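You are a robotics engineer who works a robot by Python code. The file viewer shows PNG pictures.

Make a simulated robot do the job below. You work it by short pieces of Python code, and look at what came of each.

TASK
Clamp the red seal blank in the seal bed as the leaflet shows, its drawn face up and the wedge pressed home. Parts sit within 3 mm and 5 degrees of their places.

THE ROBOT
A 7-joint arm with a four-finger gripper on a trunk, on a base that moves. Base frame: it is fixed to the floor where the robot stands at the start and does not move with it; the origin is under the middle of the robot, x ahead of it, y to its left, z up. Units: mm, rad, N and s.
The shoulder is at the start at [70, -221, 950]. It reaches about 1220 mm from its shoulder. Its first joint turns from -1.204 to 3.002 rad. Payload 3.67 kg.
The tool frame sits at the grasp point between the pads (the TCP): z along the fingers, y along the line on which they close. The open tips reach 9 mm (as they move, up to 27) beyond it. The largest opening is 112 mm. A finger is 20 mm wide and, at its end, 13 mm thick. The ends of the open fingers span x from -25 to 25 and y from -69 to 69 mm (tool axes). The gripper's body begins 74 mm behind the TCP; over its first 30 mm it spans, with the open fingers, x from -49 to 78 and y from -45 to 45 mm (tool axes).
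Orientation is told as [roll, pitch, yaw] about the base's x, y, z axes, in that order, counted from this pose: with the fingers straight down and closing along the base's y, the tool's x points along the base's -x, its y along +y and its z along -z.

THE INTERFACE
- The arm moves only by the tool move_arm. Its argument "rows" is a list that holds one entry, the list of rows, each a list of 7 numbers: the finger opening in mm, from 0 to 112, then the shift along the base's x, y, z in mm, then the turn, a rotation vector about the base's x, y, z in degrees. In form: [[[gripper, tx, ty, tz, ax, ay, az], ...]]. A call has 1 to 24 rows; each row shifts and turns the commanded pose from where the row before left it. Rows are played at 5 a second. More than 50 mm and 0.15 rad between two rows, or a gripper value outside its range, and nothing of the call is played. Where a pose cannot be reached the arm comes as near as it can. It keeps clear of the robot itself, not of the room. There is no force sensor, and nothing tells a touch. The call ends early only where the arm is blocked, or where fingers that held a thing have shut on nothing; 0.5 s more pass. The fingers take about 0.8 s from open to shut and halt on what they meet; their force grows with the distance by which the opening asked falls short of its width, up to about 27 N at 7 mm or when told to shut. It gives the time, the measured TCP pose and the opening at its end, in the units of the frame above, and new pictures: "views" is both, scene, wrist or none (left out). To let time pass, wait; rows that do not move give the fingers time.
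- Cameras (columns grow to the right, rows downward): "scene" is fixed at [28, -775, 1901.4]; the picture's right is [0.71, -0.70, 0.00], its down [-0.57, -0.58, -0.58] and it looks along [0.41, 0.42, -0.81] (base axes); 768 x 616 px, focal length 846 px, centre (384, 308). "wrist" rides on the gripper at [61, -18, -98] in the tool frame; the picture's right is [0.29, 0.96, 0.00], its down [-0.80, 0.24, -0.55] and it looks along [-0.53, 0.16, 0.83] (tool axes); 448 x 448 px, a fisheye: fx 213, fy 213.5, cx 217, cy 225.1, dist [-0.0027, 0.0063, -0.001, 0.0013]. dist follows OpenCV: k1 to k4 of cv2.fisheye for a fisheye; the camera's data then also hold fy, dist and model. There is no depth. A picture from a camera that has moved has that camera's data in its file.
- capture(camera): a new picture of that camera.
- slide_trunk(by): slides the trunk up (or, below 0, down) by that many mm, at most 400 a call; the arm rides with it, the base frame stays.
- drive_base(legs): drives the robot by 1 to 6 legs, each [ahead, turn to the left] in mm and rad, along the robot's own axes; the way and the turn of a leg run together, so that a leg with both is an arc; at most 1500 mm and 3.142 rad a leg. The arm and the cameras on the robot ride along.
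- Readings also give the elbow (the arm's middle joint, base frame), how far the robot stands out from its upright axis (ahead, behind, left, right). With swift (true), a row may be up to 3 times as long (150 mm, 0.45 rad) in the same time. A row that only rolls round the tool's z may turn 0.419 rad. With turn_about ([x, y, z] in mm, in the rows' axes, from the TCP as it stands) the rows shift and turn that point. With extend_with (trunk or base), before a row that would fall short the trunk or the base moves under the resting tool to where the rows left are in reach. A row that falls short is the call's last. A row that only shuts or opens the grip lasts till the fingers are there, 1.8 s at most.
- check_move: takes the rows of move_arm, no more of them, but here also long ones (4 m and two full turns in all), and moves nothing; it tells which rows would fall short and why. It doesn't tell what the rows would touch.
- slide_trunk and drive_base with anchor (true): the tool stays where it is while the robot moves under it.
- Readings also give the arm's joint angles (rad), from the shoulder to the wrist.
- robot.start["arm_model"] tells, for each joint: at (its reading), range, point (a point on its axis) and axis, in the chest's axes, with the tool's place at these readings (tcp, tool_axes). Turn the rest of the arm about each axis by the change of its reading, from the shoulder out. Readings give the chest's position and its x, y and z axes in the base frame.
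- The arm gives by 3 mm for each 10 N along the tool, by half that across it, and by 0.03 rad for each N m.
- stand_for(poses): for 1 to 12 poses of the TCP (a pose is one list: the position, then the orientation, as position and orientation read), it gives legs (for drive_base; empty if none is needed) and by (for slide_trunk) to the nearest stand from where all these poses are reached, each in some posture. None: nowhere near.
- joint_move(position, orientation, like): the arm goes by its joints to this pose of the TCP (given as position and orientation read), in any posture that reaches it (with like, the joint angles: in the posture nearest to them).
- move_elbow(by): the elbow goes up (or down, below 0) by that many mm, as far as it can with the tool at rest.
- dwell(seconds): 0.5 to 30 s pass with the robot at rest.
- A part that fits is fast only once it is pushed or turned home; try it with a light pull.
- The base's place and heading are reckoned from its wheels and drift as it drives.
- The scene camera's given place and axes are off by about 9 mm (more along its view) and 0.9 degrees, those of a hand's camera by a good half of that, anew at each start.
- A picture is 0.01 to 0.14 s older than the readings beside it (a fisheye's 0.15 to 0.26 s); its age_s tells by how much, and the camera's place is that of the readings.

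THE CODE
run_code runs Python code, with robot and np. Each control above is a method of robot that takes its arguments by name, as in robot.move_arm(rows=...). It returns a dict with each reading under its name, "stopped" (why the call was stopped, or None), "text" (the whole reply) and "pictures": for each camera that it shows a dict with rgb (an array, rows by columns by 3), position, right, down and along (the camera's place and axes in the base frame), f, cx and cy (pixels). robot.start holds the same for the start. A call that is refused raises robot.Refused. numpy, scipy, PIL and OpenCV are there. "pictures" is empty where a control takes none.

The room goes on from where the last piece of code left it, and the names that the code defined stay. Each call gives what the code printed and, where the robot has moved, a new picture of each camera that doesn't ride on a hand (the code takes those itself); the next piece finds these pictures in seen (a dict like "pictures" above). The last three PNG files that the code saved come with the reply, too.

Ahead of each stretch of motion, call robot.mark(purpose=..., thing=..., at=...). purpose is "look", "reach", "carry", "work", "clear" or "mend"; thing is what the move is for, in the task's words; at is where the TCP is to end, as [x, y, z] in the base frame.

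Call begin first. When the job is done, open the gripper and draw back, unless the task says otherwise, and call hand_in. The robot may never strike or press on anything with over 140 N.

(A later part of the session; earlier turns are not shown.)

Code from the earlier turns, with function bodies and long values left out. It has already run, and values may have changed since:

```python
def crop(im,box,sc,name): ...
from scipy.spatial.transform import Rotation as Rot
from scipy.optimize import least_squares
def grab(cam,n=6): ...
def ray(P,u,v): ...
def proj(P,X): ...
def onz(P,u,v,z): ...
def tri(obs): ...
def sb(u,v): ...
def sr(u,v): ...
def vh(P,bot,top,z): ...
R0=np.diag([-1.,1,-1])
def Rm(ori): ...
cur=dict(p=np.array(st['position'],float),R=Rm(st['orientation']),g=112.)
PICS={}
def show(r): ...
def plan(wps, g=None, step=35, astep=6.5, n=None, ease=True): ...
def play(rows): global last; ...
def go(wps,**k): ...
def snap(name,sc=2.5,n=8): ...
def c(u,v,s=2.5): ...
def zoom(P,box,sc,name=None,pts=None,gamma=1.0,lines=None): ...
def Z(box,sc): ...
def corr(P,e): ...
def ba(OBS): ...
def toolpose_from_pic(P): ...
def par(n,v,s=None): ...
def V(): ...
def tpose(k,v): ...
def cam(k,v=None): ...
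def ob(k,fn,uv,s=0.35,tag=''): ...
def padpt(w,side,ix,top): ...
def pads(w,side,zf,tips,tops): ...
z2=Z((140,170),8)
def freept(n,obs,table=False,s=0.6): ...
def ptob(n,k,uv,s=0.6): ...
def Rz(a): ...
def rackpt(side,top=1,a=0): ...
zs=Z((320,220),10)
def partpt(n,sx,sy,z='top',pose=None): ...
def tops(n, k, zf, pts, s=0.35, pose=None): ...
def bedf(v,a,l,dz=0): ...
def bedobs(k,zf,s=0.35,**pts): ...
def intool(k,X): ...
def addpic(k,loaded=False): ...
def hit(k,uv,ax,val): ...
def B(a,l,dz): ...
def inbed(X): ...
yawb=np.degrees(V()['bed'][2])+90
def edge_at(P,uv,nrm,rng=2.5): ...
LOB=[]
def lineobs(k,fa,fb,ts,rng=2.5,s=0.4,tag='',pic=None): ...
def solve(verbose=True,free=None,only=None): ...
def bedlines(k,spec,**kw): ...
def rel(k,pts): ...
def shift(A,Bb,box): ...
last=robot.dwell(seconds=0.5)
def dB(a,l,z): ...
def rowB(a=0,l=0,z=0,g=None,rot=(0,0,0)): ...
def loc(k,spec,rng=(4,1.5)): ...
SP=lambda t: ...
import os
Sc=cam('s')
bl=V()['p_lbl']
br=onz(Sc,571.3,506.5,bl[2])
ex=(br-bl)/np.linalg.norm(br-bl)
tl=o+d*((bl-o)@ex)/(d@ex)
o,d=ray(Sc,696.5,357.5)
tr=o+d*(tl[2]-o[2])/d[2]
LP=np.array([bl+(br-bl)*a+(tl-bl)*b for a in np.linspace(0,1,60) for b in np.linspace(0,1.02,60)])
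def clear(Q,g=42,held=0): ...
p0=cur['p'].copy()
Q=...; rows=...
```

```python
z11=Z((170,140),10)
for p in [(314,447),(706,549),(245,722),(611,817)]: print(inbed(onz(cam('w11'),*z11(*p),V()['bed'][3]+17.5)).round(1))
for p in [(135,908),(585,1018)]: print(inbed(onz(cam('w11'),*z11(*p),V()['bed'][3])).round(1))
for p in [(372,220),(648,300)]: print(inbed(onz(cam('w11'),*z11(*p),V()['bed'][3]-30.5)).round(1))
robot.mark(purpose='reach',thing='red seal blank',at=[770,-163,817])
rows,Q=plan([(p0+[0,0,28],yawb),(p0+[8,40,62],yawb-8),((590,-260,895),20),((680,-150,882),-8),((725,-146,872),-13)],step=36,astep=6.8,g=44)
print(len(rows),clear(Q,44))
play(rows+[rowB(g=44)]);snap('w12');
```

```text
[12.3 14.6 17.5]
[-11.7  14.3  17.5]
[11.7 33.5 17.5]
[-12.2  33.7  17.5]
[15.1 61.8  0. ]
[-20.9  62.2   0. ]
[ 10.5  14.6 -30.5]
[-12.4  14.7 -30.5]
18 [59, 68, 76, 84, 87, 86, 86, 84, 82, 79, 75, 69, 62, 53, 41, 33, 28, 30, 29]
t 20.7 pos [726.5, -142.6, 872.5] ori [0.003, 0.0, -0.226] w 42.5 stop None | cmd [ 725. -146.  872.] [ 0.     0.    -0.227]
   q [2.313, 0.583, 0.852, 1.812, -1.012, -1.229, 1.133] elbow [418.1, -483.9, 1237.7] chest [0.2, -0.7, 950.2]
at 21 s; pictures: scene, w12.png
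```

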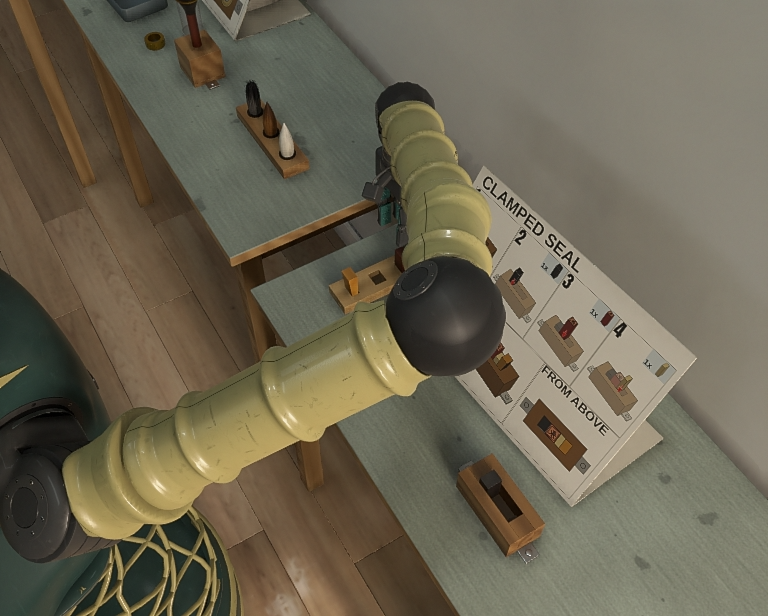

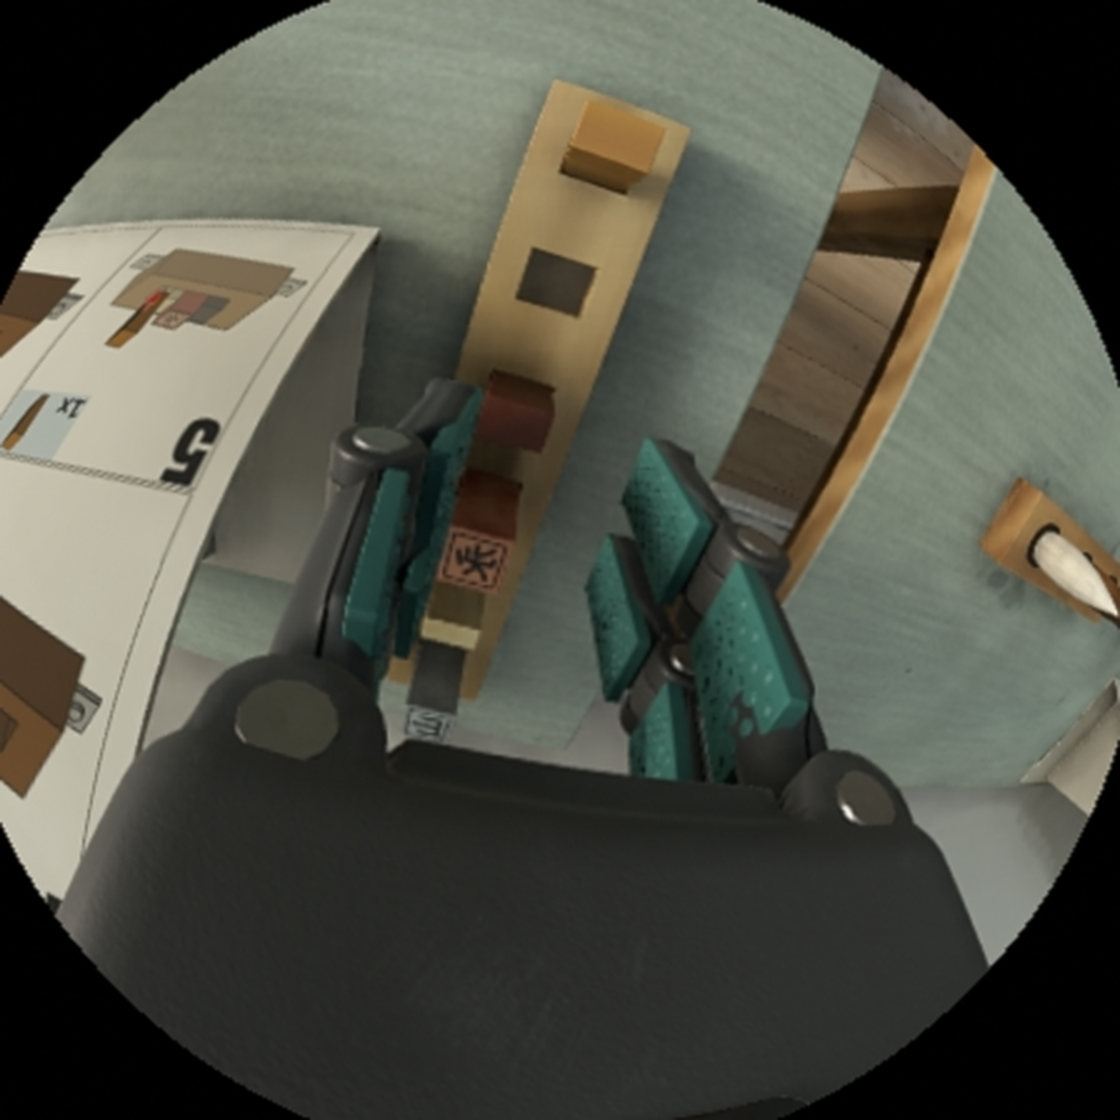

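```python
AM=robot.start['arm_model']
def fk(q,chest=(0,-1,950)):
    R=np.eye(3);t=np.zeros(3);pts=[]
    for i in range(7):
        p=np.array(AM['point'][i]);a=np.array(AM['axis'][i]);pts.append(R@p+t)
        Ri=Rot.from_rotvec(a/np.linalg.norm(a)*(q[i]-AM['at'][i])).as_matrix()
        t=R@(p-Ri@p)+t;R=R@Ri
    return np.array(pts)+chest,R@np.array(AM['tcp'])+t+chest,R@np.array(AM['tool_axes']).T
def ik(p,R,q0):
    def f(q):
        _,pp,RR=fk(q);return np.r_[pp-p,300*Rot.from_matrix(RR@R.T).as_rotvec(),2*(q-q0)]
    return least_squares(f,q0).x
def armclear(q):
    P,_,_=fk(q);a,b=P[4],P[5];t=np.clip((LP-a)@(b-a)/((b-a)@(b-a)),0,1);d=np.linalg.norm(LP-a-t[:,None]*(b-a),axis=1);return d.min().round(),t[d.argmin()].round(2),P[3].round()
q0=np.array(last['joint angles']);print(fk(q0)[:2],armclear(q0))
for p in [(770,-163,817),(797,-170,808)]: print(armclear(ik(np.array(p),Rm([0,0,-.245]),q0)))
OFF=np.array([1,2.5,0]);addpic('w12',loaded=True)
W12=PICS['w12']
zoom(W12,(150,140,240,300),8,'z1.png',gamma=0.7)
zoom(W12,(200,20,290,135),9,'z2.png',gamma=0.8)
S2=grab('scene');PICS['s2']=S2
zoom(S2,(465,455,535,530),14,'z3.png',gamma=0.5);
```

```text
(array([[  69.9  , -137.   ,  950.1  ],
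       [  69.895, -222.4  ,  950.102],
       [ 165.906, -308.224, 1038.235],
       [ 417.275, -485.598, 1236.084],
       [ 535.043, -385.701, 1202.993],
       [ 724.884, -143.712, 1093.951],
       [ 724.87 , -143.641, 1038.951]]), array([ 724.924, -143.438,  872.451])) (np.float64(148.0), np.float64(1.0), array([ 417., -486., 1236.]))
(np.float64(84.0), np.float64(0.93), array([ 446., -479., 1204.]))
(np.float64(62.0), np.float64(0.89), array([ 459., -471., 1192.]))
w12 pic pose [ 724.9 -142.8  872.5] [ 0.001 -0.    -0.227] read [ 726.5 -142.6  872.5] [ 0.003  0.    -0.226]
at 21 s; pictures: z1.png, z2.png, z3.png
```

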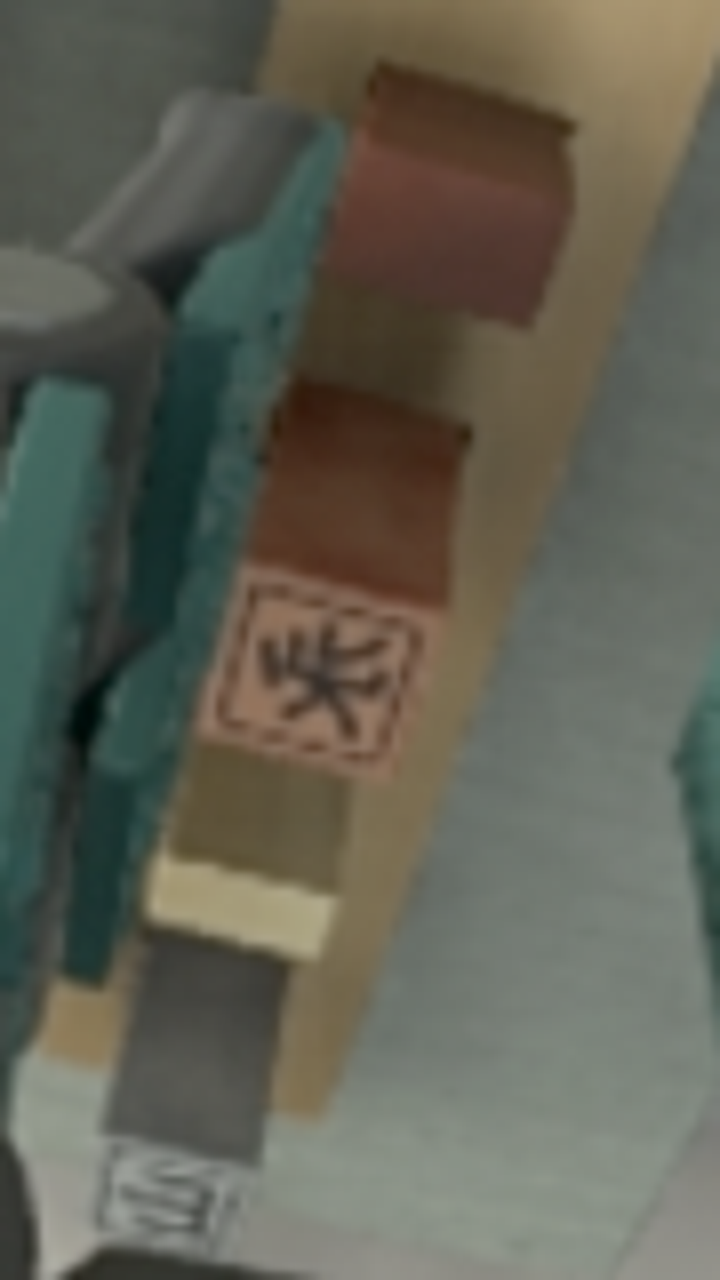

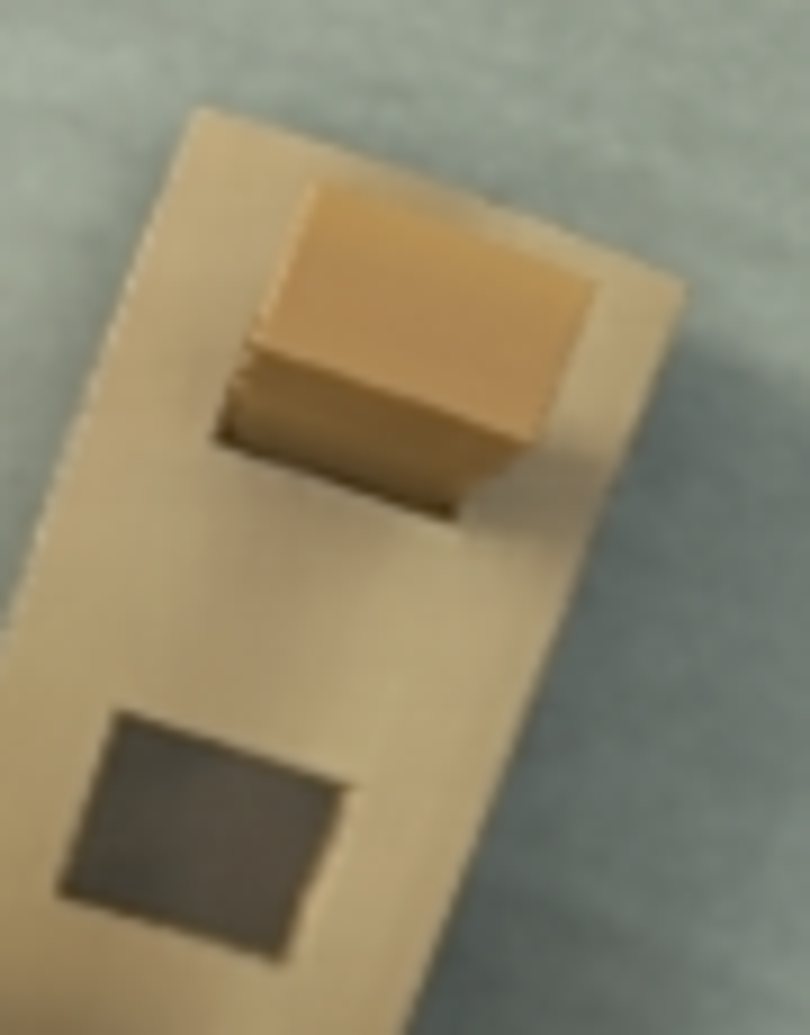

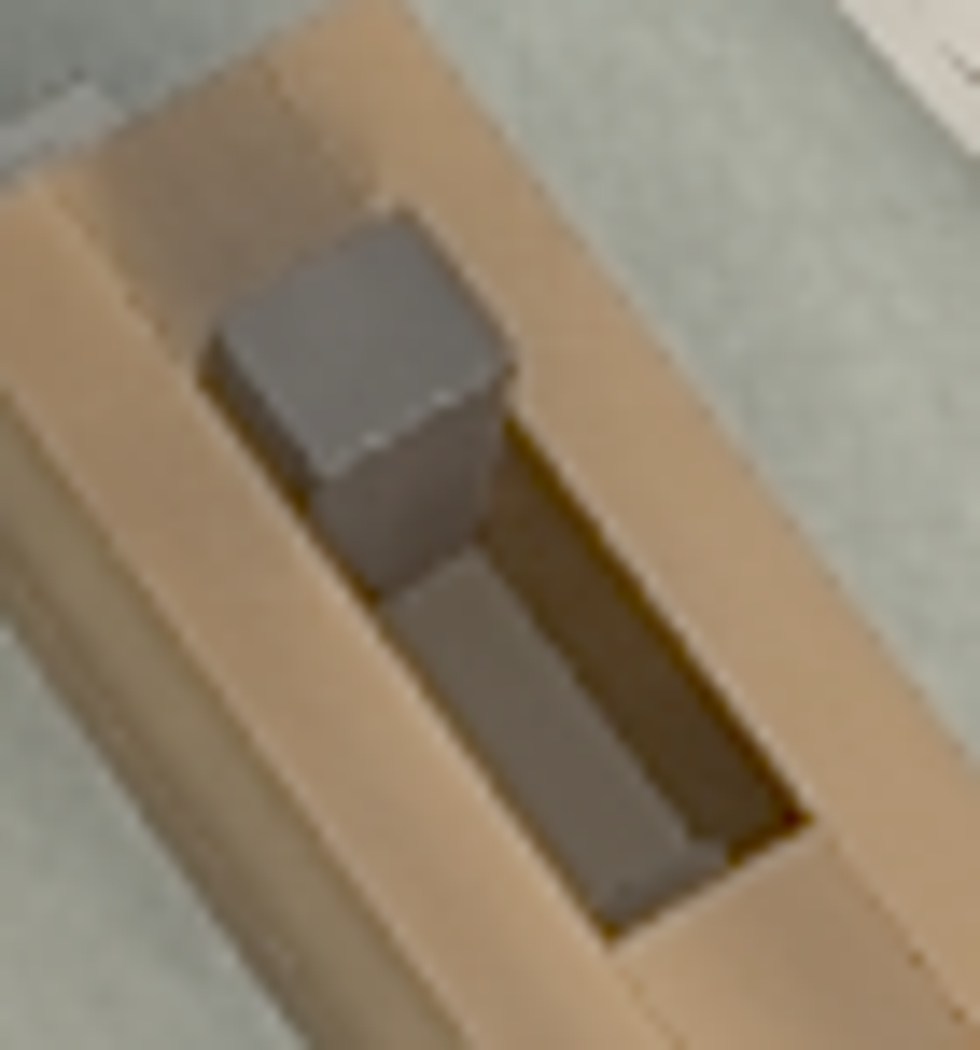

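```python
za=Z((150,140),8);zb_=Z((200,20),9)
tops('seal','w12',za,[(448,612),(243,558),(197,733),(391,785)])
tops('dred','w12',za,[(576,193),(358,135),None,(532,330)])
par('r_pale',[818,-175,793.4,-0.247],[300,300,0.7,0.02]);par('d_pale',[11,24.1],[5,0.3])
tops('pale','w12',za,[(337,897),(165,854),(145,918),(317,961)])
tops('pale','s',zs,[(1247,65)],0.5);tops('pale','w3',z2,[(394,1018),(234,981)],0.5)
tops('wedge','w12',zb_,[(599,284),(320,177),(251,342),(534,445)])
ob('w12',rackpt(-1),zb_(196,100),.4,'rack');ob('w12',rackpt(1),zb_(692,285),.4,'rack');ptob('lbl','w12',c(380,228))
par('b_black',[*B(0,25,17.5),np.radians(yawb)])
tops('black','w11',z11,[(706,549),(314,447),(245,722),(611,817)],pose='b_black')
tops('black','s2',Z((465,455),14),[(325,479),(519,364),(401,203),(210,328)],pose='b_black')
bedlines('w11',[('fl','nl',.3,.8,3)],rng=2)
solve(verbose=['mount','zt','rack','r_','d_','bed','bdim','b_','e_w12'])
print(inbed(V()['b_black'][:3]))
```

```text
w11 fl-nl [0.4, 0.4, 0.5]
mount [-0.666  0.082 -2.509  0.004  0.008  0.008] +- [0.31 0.24 0.63 0.   0.   0.  ]
zt [737.374] +- [0.88]
rack [ 597.229 -118.245   -0.251   54.688   20.093] +- [0.49 0.44 0.   0.3  0.8 ]
r_wedge [ 622.564 -124.513  802.244   -0.252] +- [0.44 0.4  0.79 0.  ]
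d_wedge [16.528 24.121] +- [0.14 0.15]
r_black [ 674.014 -137.982  793.806   -0.246] +- [0.52 0.41 0.85 0.01]
d_black [19.511 24.43 ] +- [0.16 0.16]
r_dred [ 721.766 -150.595  794.576   -0.242] +- [0.56 0.41 0.79 0.01]
d_dred [15.799 24.118] +- [0.21 0.19]
r_seal [ 770.964 -163.167  807.528   -0.244] +- [0.68 0.44 0.83 0.01]
d_seal [25.242 24.541] +- [0.31 0.26]
bed [ 501.425 -552.174   -0.248  783.76 ] +- [0.3  0.4  0.   0.87]
bdim [ 59.717 124.369  25.741  35.203 -35.424  30.793 -23.415] +- [0.24 0.43 0.12 0.22 0.15 1.01 0.32]
e_w12 [-0.432  0.446 -0.842 -0.     0.    -0.   ] +- [0.4  0.39 0.5  0.   0.   0.  ]
r_pale [ 819.745 -176.086  793.447   -0.252] +- [0.9  0.52 0.63 0.01]
d_pale [12.675 24.434] +- [0.52 0.27]
b_black [ 507.157 -527.448  797.677    1.338] +- [0.31 0.46 0.96 0.01]
cost 143.0 tool 0.42 ; s 0.29 ; w0 0.53 ; w1 0.23 ; w2 0.28 ; w3 0.28 ; w4 0.32 ; w6 0.17 ; w7 0.09 ; w5 0.39 ; w7c 0.12 ; w12 0.35 [('wedge1-1', [1.0, 0.3])]; w11 0.12 ; s2 0.21 ; w8 0.07 ; w9 0.1 ; w10 0.07 ; 
[-0.506 25.377 13.917]
at 21 s; pictures: none, as the robot has not moved
```

```python
robot.mark(purpose='reach',thing='red seal blank',at=[771,-163,823])
OFF=np.array([-0.2,2.3,-0.3])
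tg=np.array([771,-163.2,830])-OFF
rows,Q=plan([(tg+[-5,1.5,20],-14),(tg,-14.1)],step=17);print(clear(Q))
play(rows+[rowB()]);W13=snap('w13');addpic('w13',loaded=True);print(armclear(np.array(last['joint angles'])))
zoom(W13,(160,110,280,300),7,'z1.png',gamma=0.7);
```

```text
[29, 25, 20, 17, 16, 15]
t 22.3 pos [771.8, -162.7, 831.5] ori [0.004, 0.0, -0.241] w 42.5 stop None | cmd [ 771.2 -165.5  830.3] [ 0.     0.    -0.246]
   q [2.234, 0.564, 0.824, 1.71, -1.035, -1.197, 1.072] elbow [441.8, -477.1, 1212.2] chest [0.7, 0.3, 949.4]
w13 pic pose [ 773.1 -162.1  830.9] [ 0.002  0.001 -0.241] read [ 771.8 -162.7  831.5] [ 0.004  0.    -0.241]
(np.float64(90.0), np.float64(0.95), array([ 443., -478., 1210.]))
at 22 s; pictures: scene, w13.png, z1.png
```

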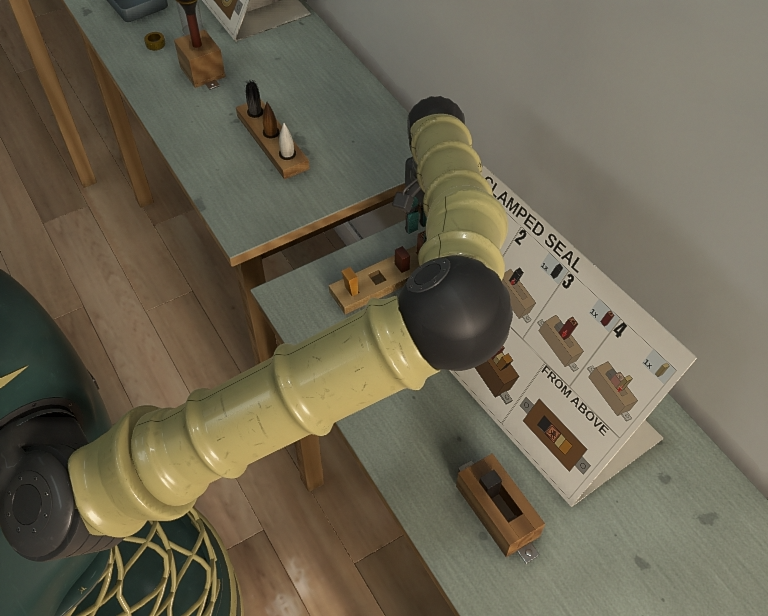

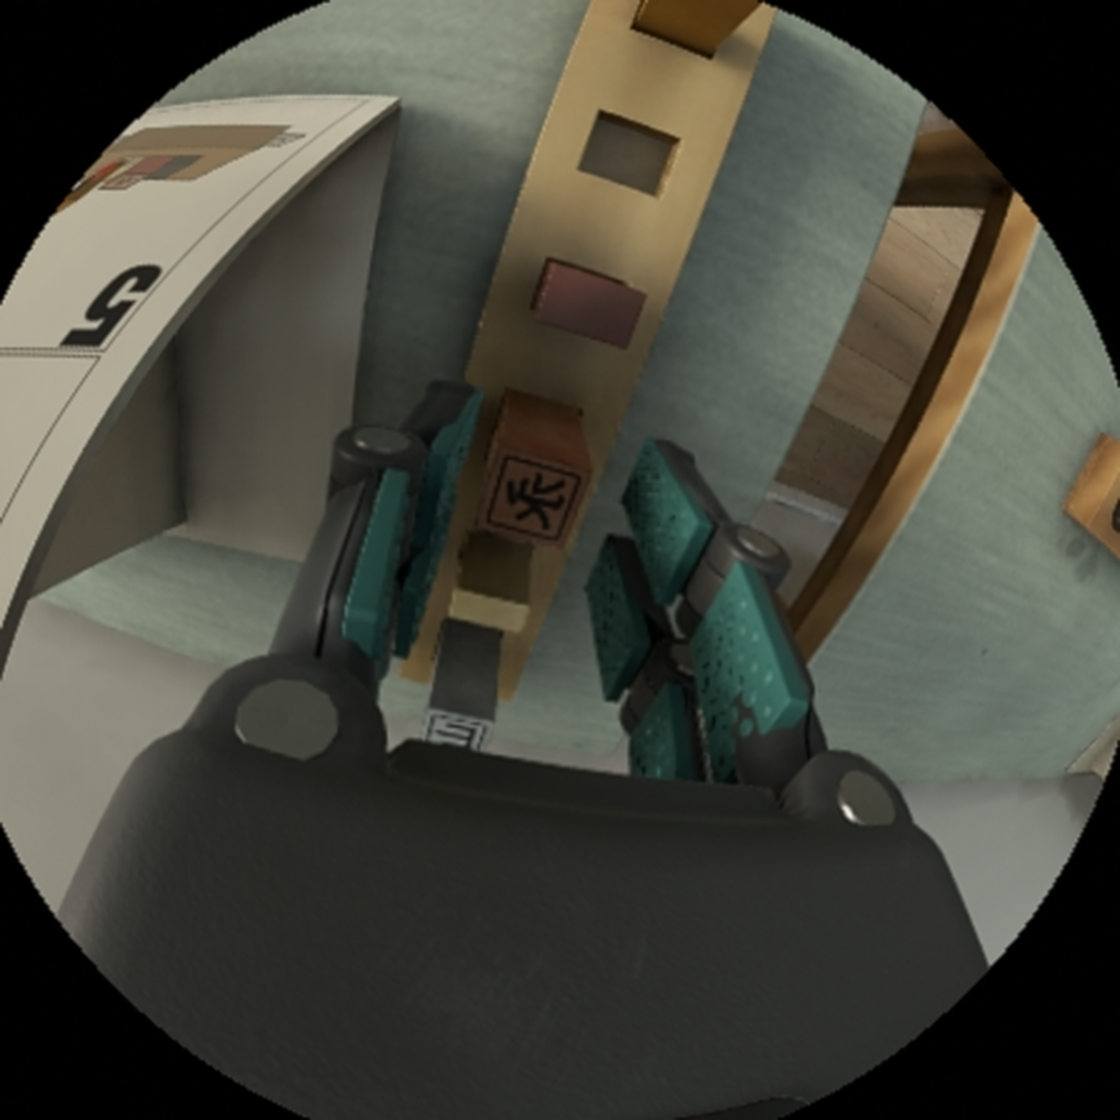

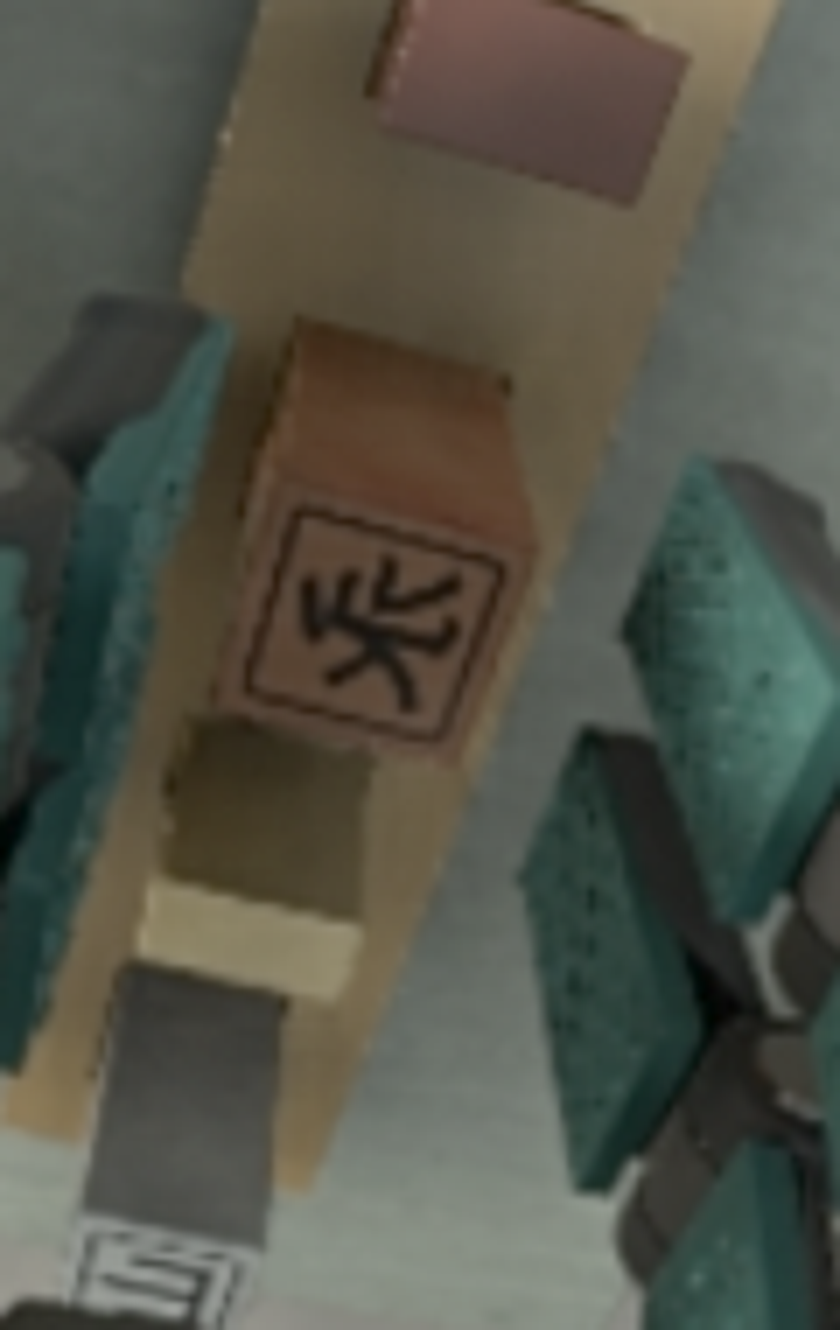

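```python
z13=Z((160,110),7)
tops('seal','w13',z13,[(537,548),(277,474),(220,709),(461,771)])
tops('dred','w13',z13,[(692,55),None,(376,127),(634,211)])
tops('pale','w13',z13,[(363,926),(155,875),(137,951),(336,1002)])
ptob('lbl','w13',c(400,98))
solve(verbose=['mount','zt','r_','d_','bed','e_w13'])
print(intool('w13',V()['r_seal'][:3]));p,R=tpose('w13',V());print(p,Rot.from_matrix(R@R0).as_euler('xyz'))
d=V()['r_seal'][:3]+[0,0,15.2]-p;print(d)
```

```text
mount [-0.672  0.138 -2.514  0.004  0.008  0.008] +- [0.31 0.24 0.62 0.   0.   0.  ]
zt [737.346] +- [0.88]
r_wedge [ 622.755 -124.647  802.068   -0.252] +- [0.42 0.36 0.78 0.  ]
d_wedge [16.543 24.145] +- [0.14 0.15]
r_black [ 674.232 -138.157  793.62    -0.247] +- [0.49 0.36 0.83 0.01]
d_black [19.516 24.438] +- [0.16 0.16]
r_dred [ 722.184 -150.824  794.167   -0.25 ] +- [0.47 0.36 0.72 0.01]
d_dred [15.758 24.367] +- [0.17 0.17]
r_seal [ 771.25  -163.317  807.239   -0.239] +- [0.58 0.37 0.78 0.01]
d_seal [24.941 24.518] +- [0.23 0.21]
bed [ 501.425 -552.251   -0.248  783.74 ] +- [0.3  0.39 0.   0.87]
r_pale [ 819.448 -176.281  793.53    -0.255] +- [0.78 0.43 0.63 0.01]
d_pale [12.209 24.69 ] +- [0.33 0.25]
e_w13 [-0.683  0.514  0.07  -0.    -0.     0.   ] +- [0.41 0.36 0.45 0.   0.   0.  ]
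cost 156.7 tool 0.42 ; s 0.28 ; w0 0.54 ; w1 0.23 ; w2 0.28 ; w3 0.29 ; w4 0.33 ; w6 0.17 ; w7 0.09 ; w5 0.39 ; w7c 0.12 ; w12 0.38 [('dred-11', [-0.0, 1.1]), ('wedge1-1', [1.0, 0.3])]; w11 0.12 ; s2 0.21 ; w13 0.32 ; w8 0.08 ; w9 0.1 ; w10 0.07 ; 
[ 0.129 -1.601 24.018]
[ 771.743 -161.871  831.262] [ 0.003  0.    -0.241]
[-0.493 -1.447 -8.823]
at 22 s; pictures: none, as the robot has not moved
```

```python
play([[44,*map(float,d*0.6),0,0,0],[44,*map(float,d*0.4),0,0,0],[14,0,0,0,0,0,0]])
W14=snap('w14');assert 20<last['width']<28
zoom(W14,(180,140,260,230),12,'z1.png',gamma=0.6);os.remove('w14.png')
OFFB=np.array([2.0,2.8,-0.3])
tg=B(0.5,-1,77+8)-OFFB
robot.mark(purpose='carry',thing='red seal blank',at=[float(x) for x in B(0,3.5,43).round()])
p0=cur['p'].copy()
rows,Q=plan([(p0+[0,0,25],-14.1),(p0+[-12,7,72],-13),((680,-152,910),-6),((590,-268,915),22),(tg+[8,40,40],yawb-6),(tg+[0,0,20],yawb),(tg,yawb)],step=38,astep=7)
print(len(rows),clear(Q,26,77),np.linalg.norm(np.array(rows)[:,1:4],axis=1).max(),np.abs(rows).max(0))
print([inbed(q[:3]).round().tolist() for q in Q[-7:]])
assert len(rows)<=23 and min(clear(Q,26,77))>10
play(rows+[rowB()]);W15=snap('w15')
zoom(W15,(180,140,260,230),12,'z2.png',gamma=0.6);
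```

```text
t 23.4 pos [770.9, -164.7, 821.9] ori [0.004, 0.0, -0.241] w 25.2 stop None | cmd [ 770.7 -166.9  821.5] [ 0.     0.    -0.246]
   q [2.227, 0.565, 0.815, 1.714, -1.04, -1.183, 1.072] elbow [447.2, -476.1, 1207.9] chest [0.7, 0.3, 949.4]
21 [14, 14, 15, 19, 21, 32, 42, 49, 44, 53, 64, 73, 81, 88, 94, 98, 102, 105, 107, 104, 99, 90] 42.316606463313335 [14.    35.814 37.619 26.081  0.     0.     7.713]
[[-3.0, 120.0, 129.0], [-3.0, 87.0, 128.0], [-3.0, 57.0, 126.0], [-3.0, 31.0, 125.0], [-1.0, 4.0, 115.0], [-1.0, -4.0, 102.0], [-1.0, -4.0, 85.0]]
t 28.1 pos [500.1, -556.0, 868.5] ori [0.004, 0.002, 1.324] w 25.2 stop None | cmd [ 499.7 -556.1  869. ] [0.    0.    1.322]
   q [2.594, 1.637, 0.895, 2.1, -1.44, -1.901, -0.82] elbow [88.8, -740.6, 934.8] chest [0.7, -0.1, 949.7]
at 28 s; pictures: scene, z1.png, w15.png, z2.png
```

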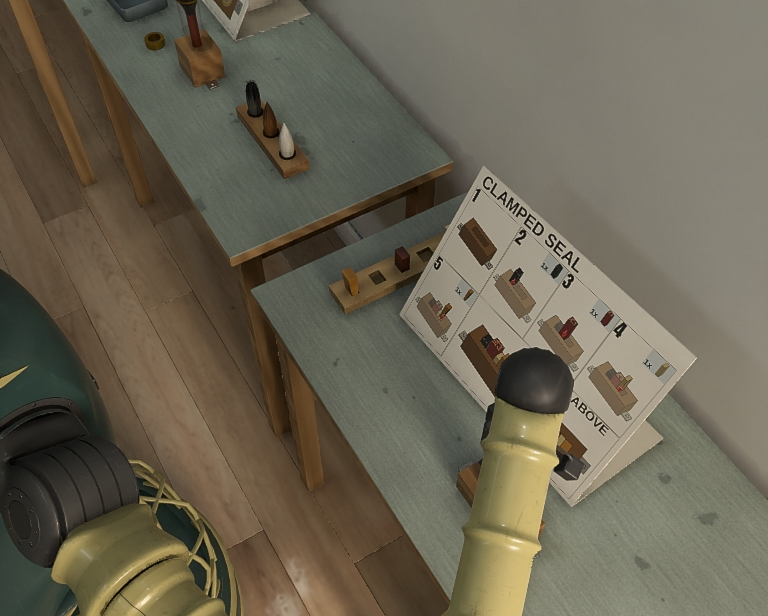

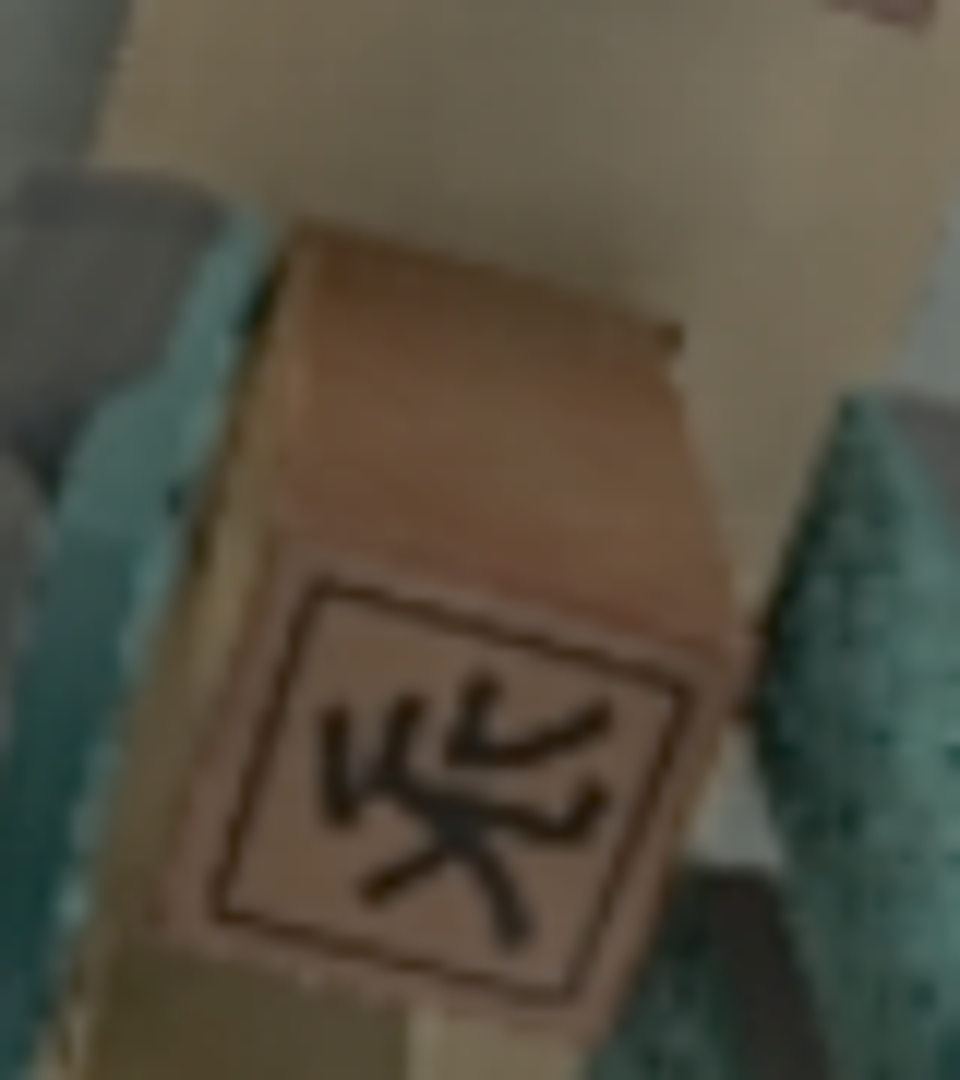

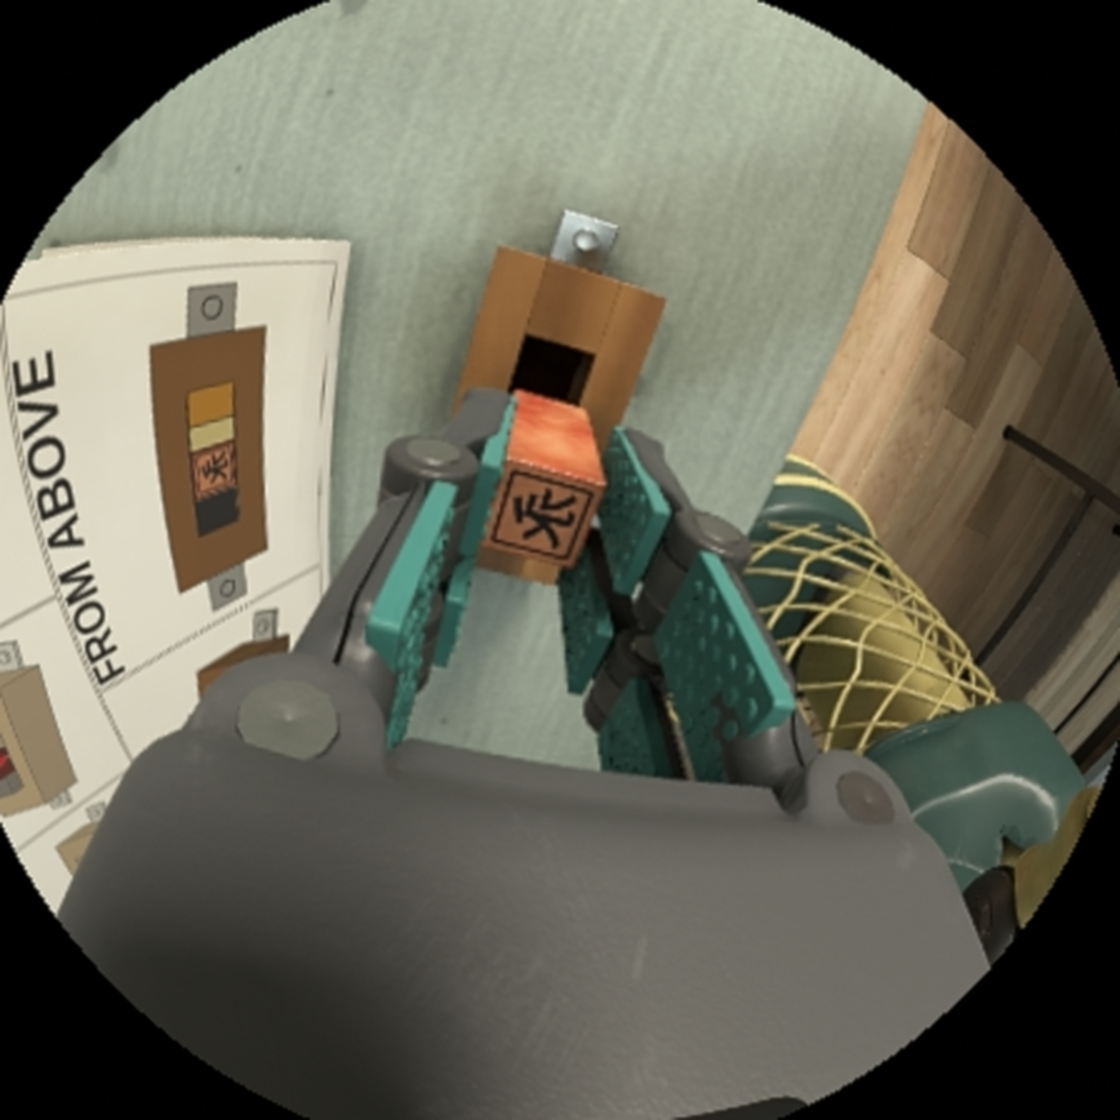

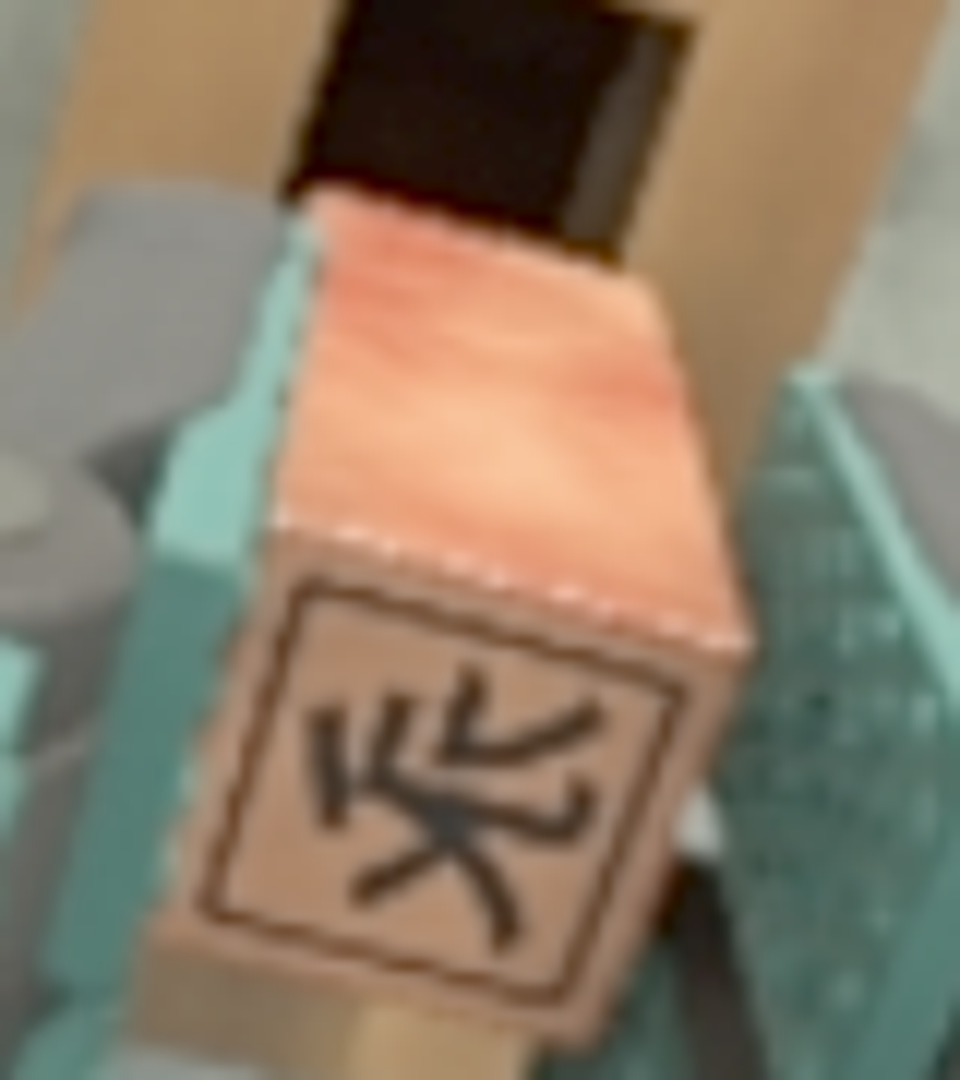

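```python
loc('w15',SP(.26));zc=Z((180,140),12)
for p in [(262,516),(755,646),(150,936),(588,1042)]: print(p,hit('tool',zc(*p),2,15.0))
for p in [(315,181),(648,279)]: print(p,hit('tool',zc(*p),2,77))
for p in [(700,460)]: print(p,hit('tool',zc(*p),0,12.3))
rel('w15',[hit('tool',zc(315,181),2,77),hit('tool',zc(648,279),2,77)])
```

```text
w15 pic pose [ 499.9 -554.2  869. ] [0.002 0.001 1.325] read [ 500.1 -556.   868.5] [0.004 0.002 1.324]
w15 sfr-sfl [0.5, 0.4, 0.4, 0.5]
w15 snr-snl [0.5, 0.5, 0.5, 0.4]
w15 sfr-snr [0.6, 0.5, 0.5]
w15 fr-fl [0.7, 0.8, 0.6, 0.7]
w15 nr-nl [0.5, 0.7, 0.5, 0.5]
w15 fr-nr [0.2, 0.3]
e_w15 [-0.534 -0.202 -0.197 -0.     0.    -0.   ] +- [0.17 0.2  0.49 0.   0.   0.  ]
cost 1.2 w15 0.08 ; 
w15 sfr-sfl [-0.1, -0.2, -0.2, 0.0]
w15 snr-snl [-0.1, 0.0, 0.0, -0.1]
w15 sfr-snr [0.2, 0.1, 0.1]
w15 fr-fl [0.1, 0.2, 0.1, 0.1]
w15 nr-nl [0.0, 0.2, 0.0, 0.1]
w15 fr-nr [-0.2, -0.1]
e_w15 [-0.532 -0.203 -0.204 -0.     0.    -0.   ] +- [0.17 0.2  0.49 0.   0.   0.  ]
cost 1.4 w15 0.09 ; 
(262, 516) [ 13.24 -12.27  15.  ]
(755, 646) [13.47 13.06 15.  ]
(150, 936) [-11.47 -12.    15.  ]
(588, 1042) [-11.4   12.43  15.  ]
(315, 181) [ 14.07 -12.22  77.  ]
(648, 279) [13.82 12.59 77.  ]
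(700, 460) [12.3  13.63 44.61]
tcp in bed [-1.16 -3.44 84.81] rot [-0.08  0.2   0.09]
   [ 14.07 -12.22  77.  ] [ 10.82 -17.6    7.79]
   [13.82 12.59 77.  ] [-13.99 -17.38   7.87]
at 28 s; pictures: none, as the robot has not moved
```

```python
FT=[hit('tool',zc(315,181),2,77),hit('tool',zc(648,279),2,77)]
import io,contextlib
def qloc(k,t,FT,spec=None):
    P=snap(k);os.remove(k+'.png')
    with contextlib.redirect_stdout(io.StringIO()) as f: loc(k,spec or SP(t))
    print(f.getvalue().splitlines()[-2:]);rel(k,FT);zoom(P,(170,110,270,235),9,'z2.png',gamma=0.6);return P
play([rowB(1.7,4,-5),rowB()]);qloc('w16',.28,FT);
```

```text
t 28.7 pos [503.5, -550.7, 863.1] ori [0.006, 0.002, 1.324] w 25.2 stop None | cmd [ 502.3 -552.7  864. ] [0.    0.    1.322]
   q [2.585, 1.63, 0.885, 2.101, -1.443, -1.883, -0.812] elbow [86.5, -741.5, 937.3] chest [0.8, -0.1, 949.7]
['e_w16 [-2.618 -2.275  1.728 -0.001  0.001 -0.   ] +- [0.17 0.21 0.61 0.   0.   0.  ]', 'cost 12.8 w16 0.13 ; ']
tcp in bed [ 0.09 -0.89 81.07] rot [-0.12  0.37  0.05]
   [ 14.07 -12.22  77.  ] [ 11.83 -15.1    4.02]
   [13.82 12.59 77.  ] [-12.98 -14.87   4.18]
at 29 s; pictures: scene, z2.png
```

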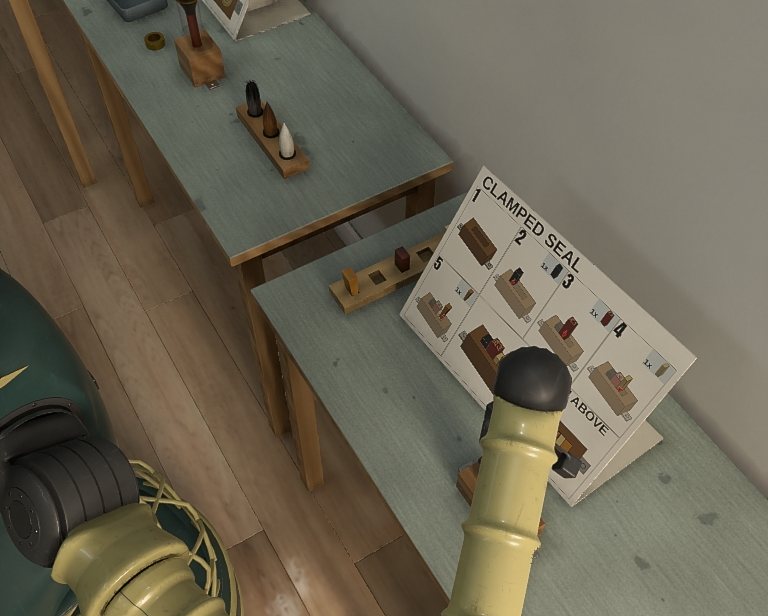

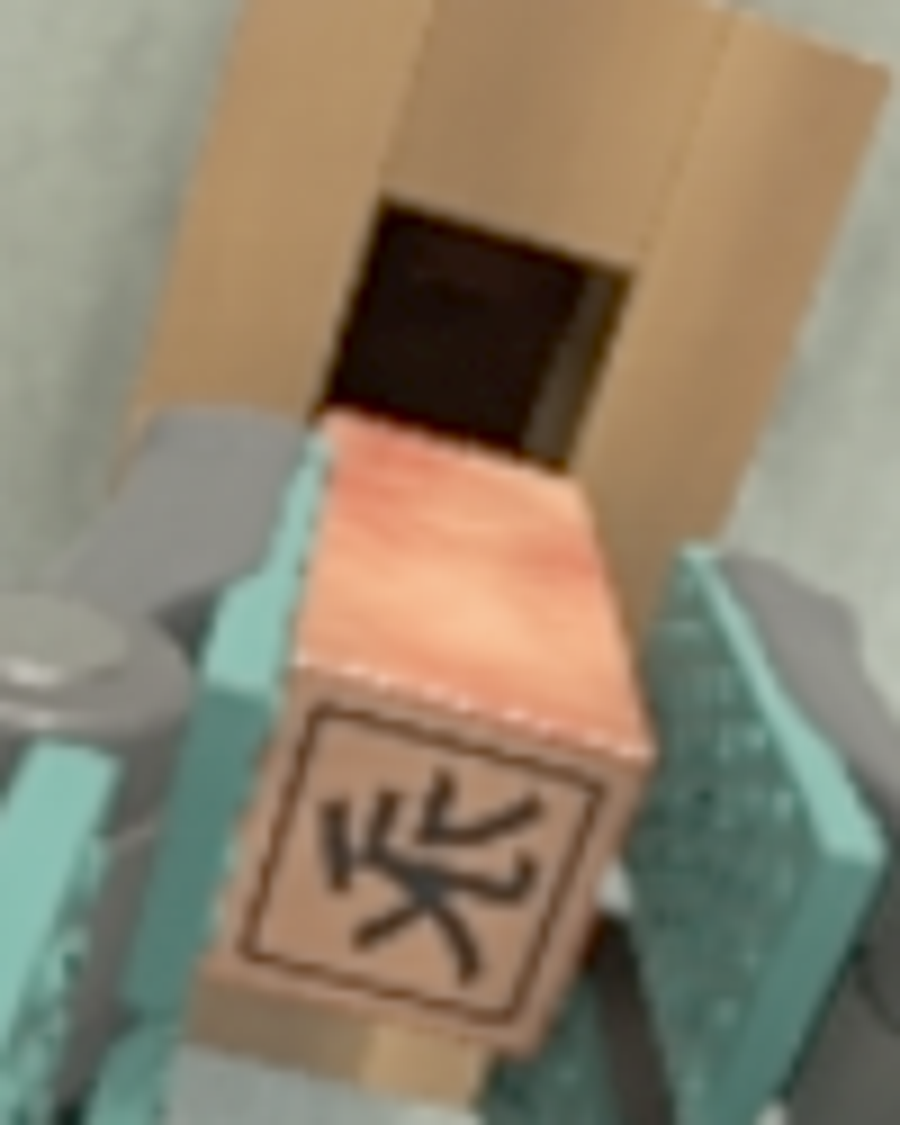

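```python
LOB[:]=[o for o in LOB if o[0]!='w16']
last=robot.dwell(seconds=0.5);show(last);qloc('w17',.28,FT);
```

```text
t 29.2 pos [503.3, -550.8, 863.2] ori [0.004, 0.001, 1.324] w 25.2 stop None | cmd [ 502.3 -552.7  864. ] [0.    0.    1.322]
   q [2.587, 1.63, 0.887, 2.103, -1.443, -1.883, -0.813] elbow [88.0, -739.9, 934.7] chest [0.7, -0.1, 949.7]
['e_w17 [-0.569 -0.297 -0.055 -0.     0.    -0.   ] +- [0.16 0.19 0.47 0.   0.   0.  ]', 'cost 0.9 w17 0.06 ; ']
tcp in bed [ 1.47  1.4  79.37] rot [-0.02  0.27  0.05]
   [ 14.07 -12.22  77.  ] [ 13.33 -12.68   2.32]
   [13.82 12.59 77.  ] [-11.48 -12.45   2.44]
at 29 s; pictures: scene, z2.png
```

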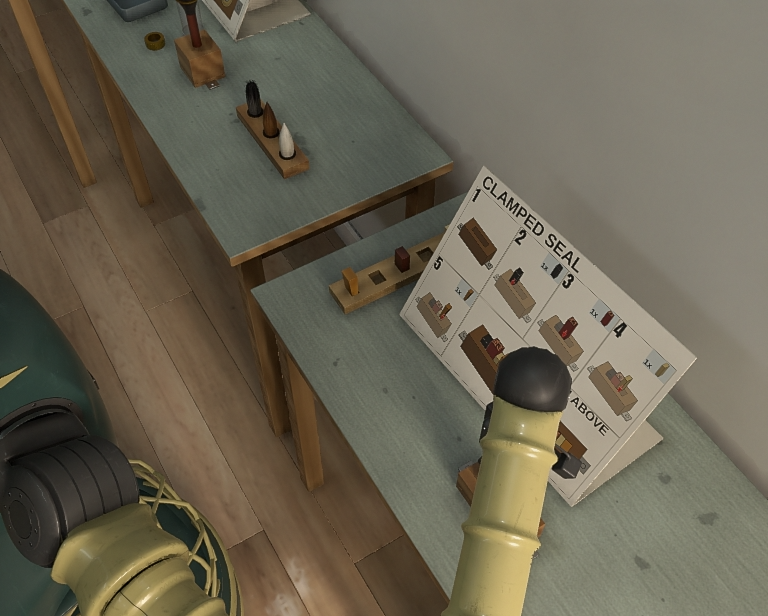

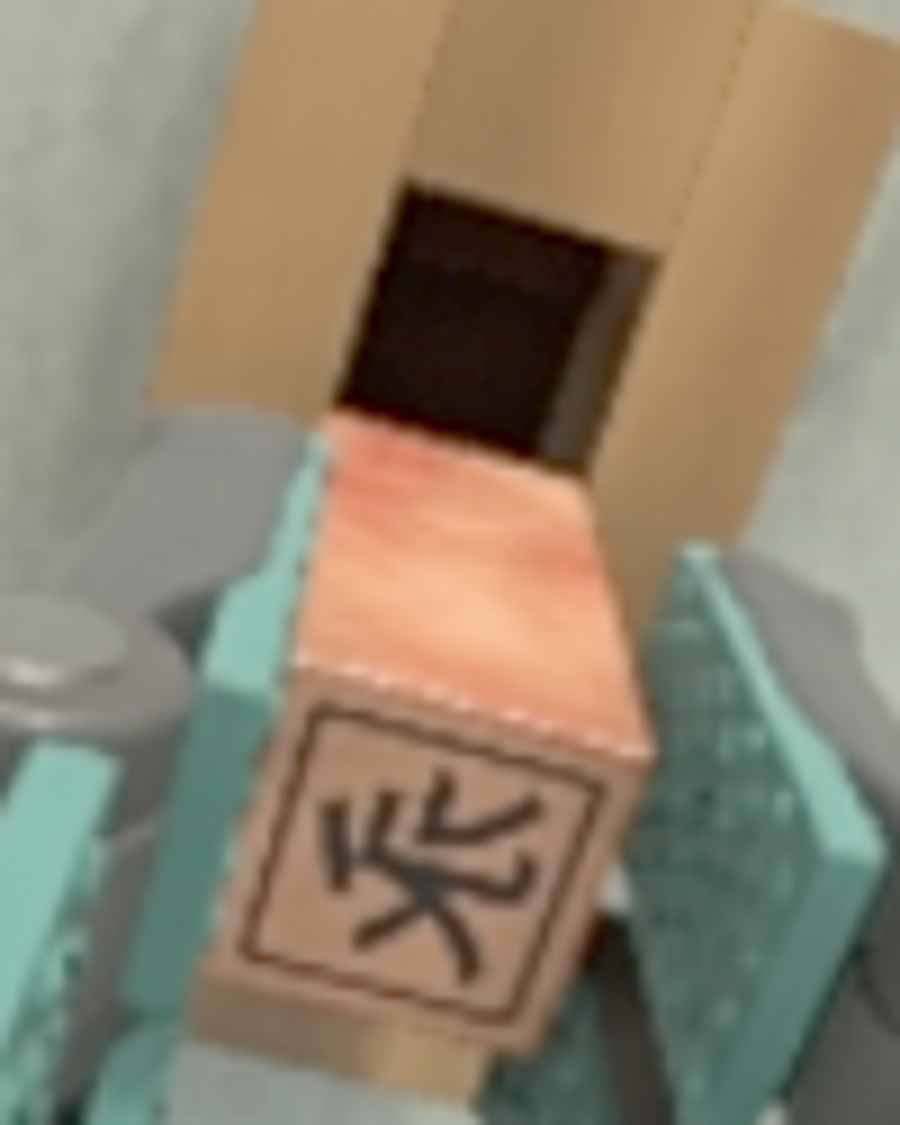

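```python
play([rowB(-0.8,0,-0.8),rowB(0,0,-2.5),rowB(0,0,-4),rowB(),rowB()]);qloc('w18',.28,FT);
```

```text
t 30.2 pos [501.2, -550.9, 857.6] ori [0.004, 0.001, 1.324] w 25.2 stop None | cmd [ 501.5 -552.5  856.7] [0.    0.    1.322]
   q [2.581, 1.637, 0.881, 2.108, -1.45, -1.878, -0.813] elbow [86.1, -741.6, 929.8] chest [0.7, -0.2, 949.7]
['e_w18 [ 0.784  0.552  0.056  0.    -0.    -0.   ] +- [0.15 0.18 0.46 0.   0.   0.  ]', 'cost 1.7 w18 0.08 ; ']
tcp in bed [ 0.5   1.86 73.24] rot [-0.03  0.24  0.04]
   [ 14.07 -12.22  77.  ] [ 12.41 -12.25  -3.8 ]
   [13.82 12.59 77.  ] [-12.4  -12.01  -3.7 ]
at 30 s; pictures: scene, z2.png
```

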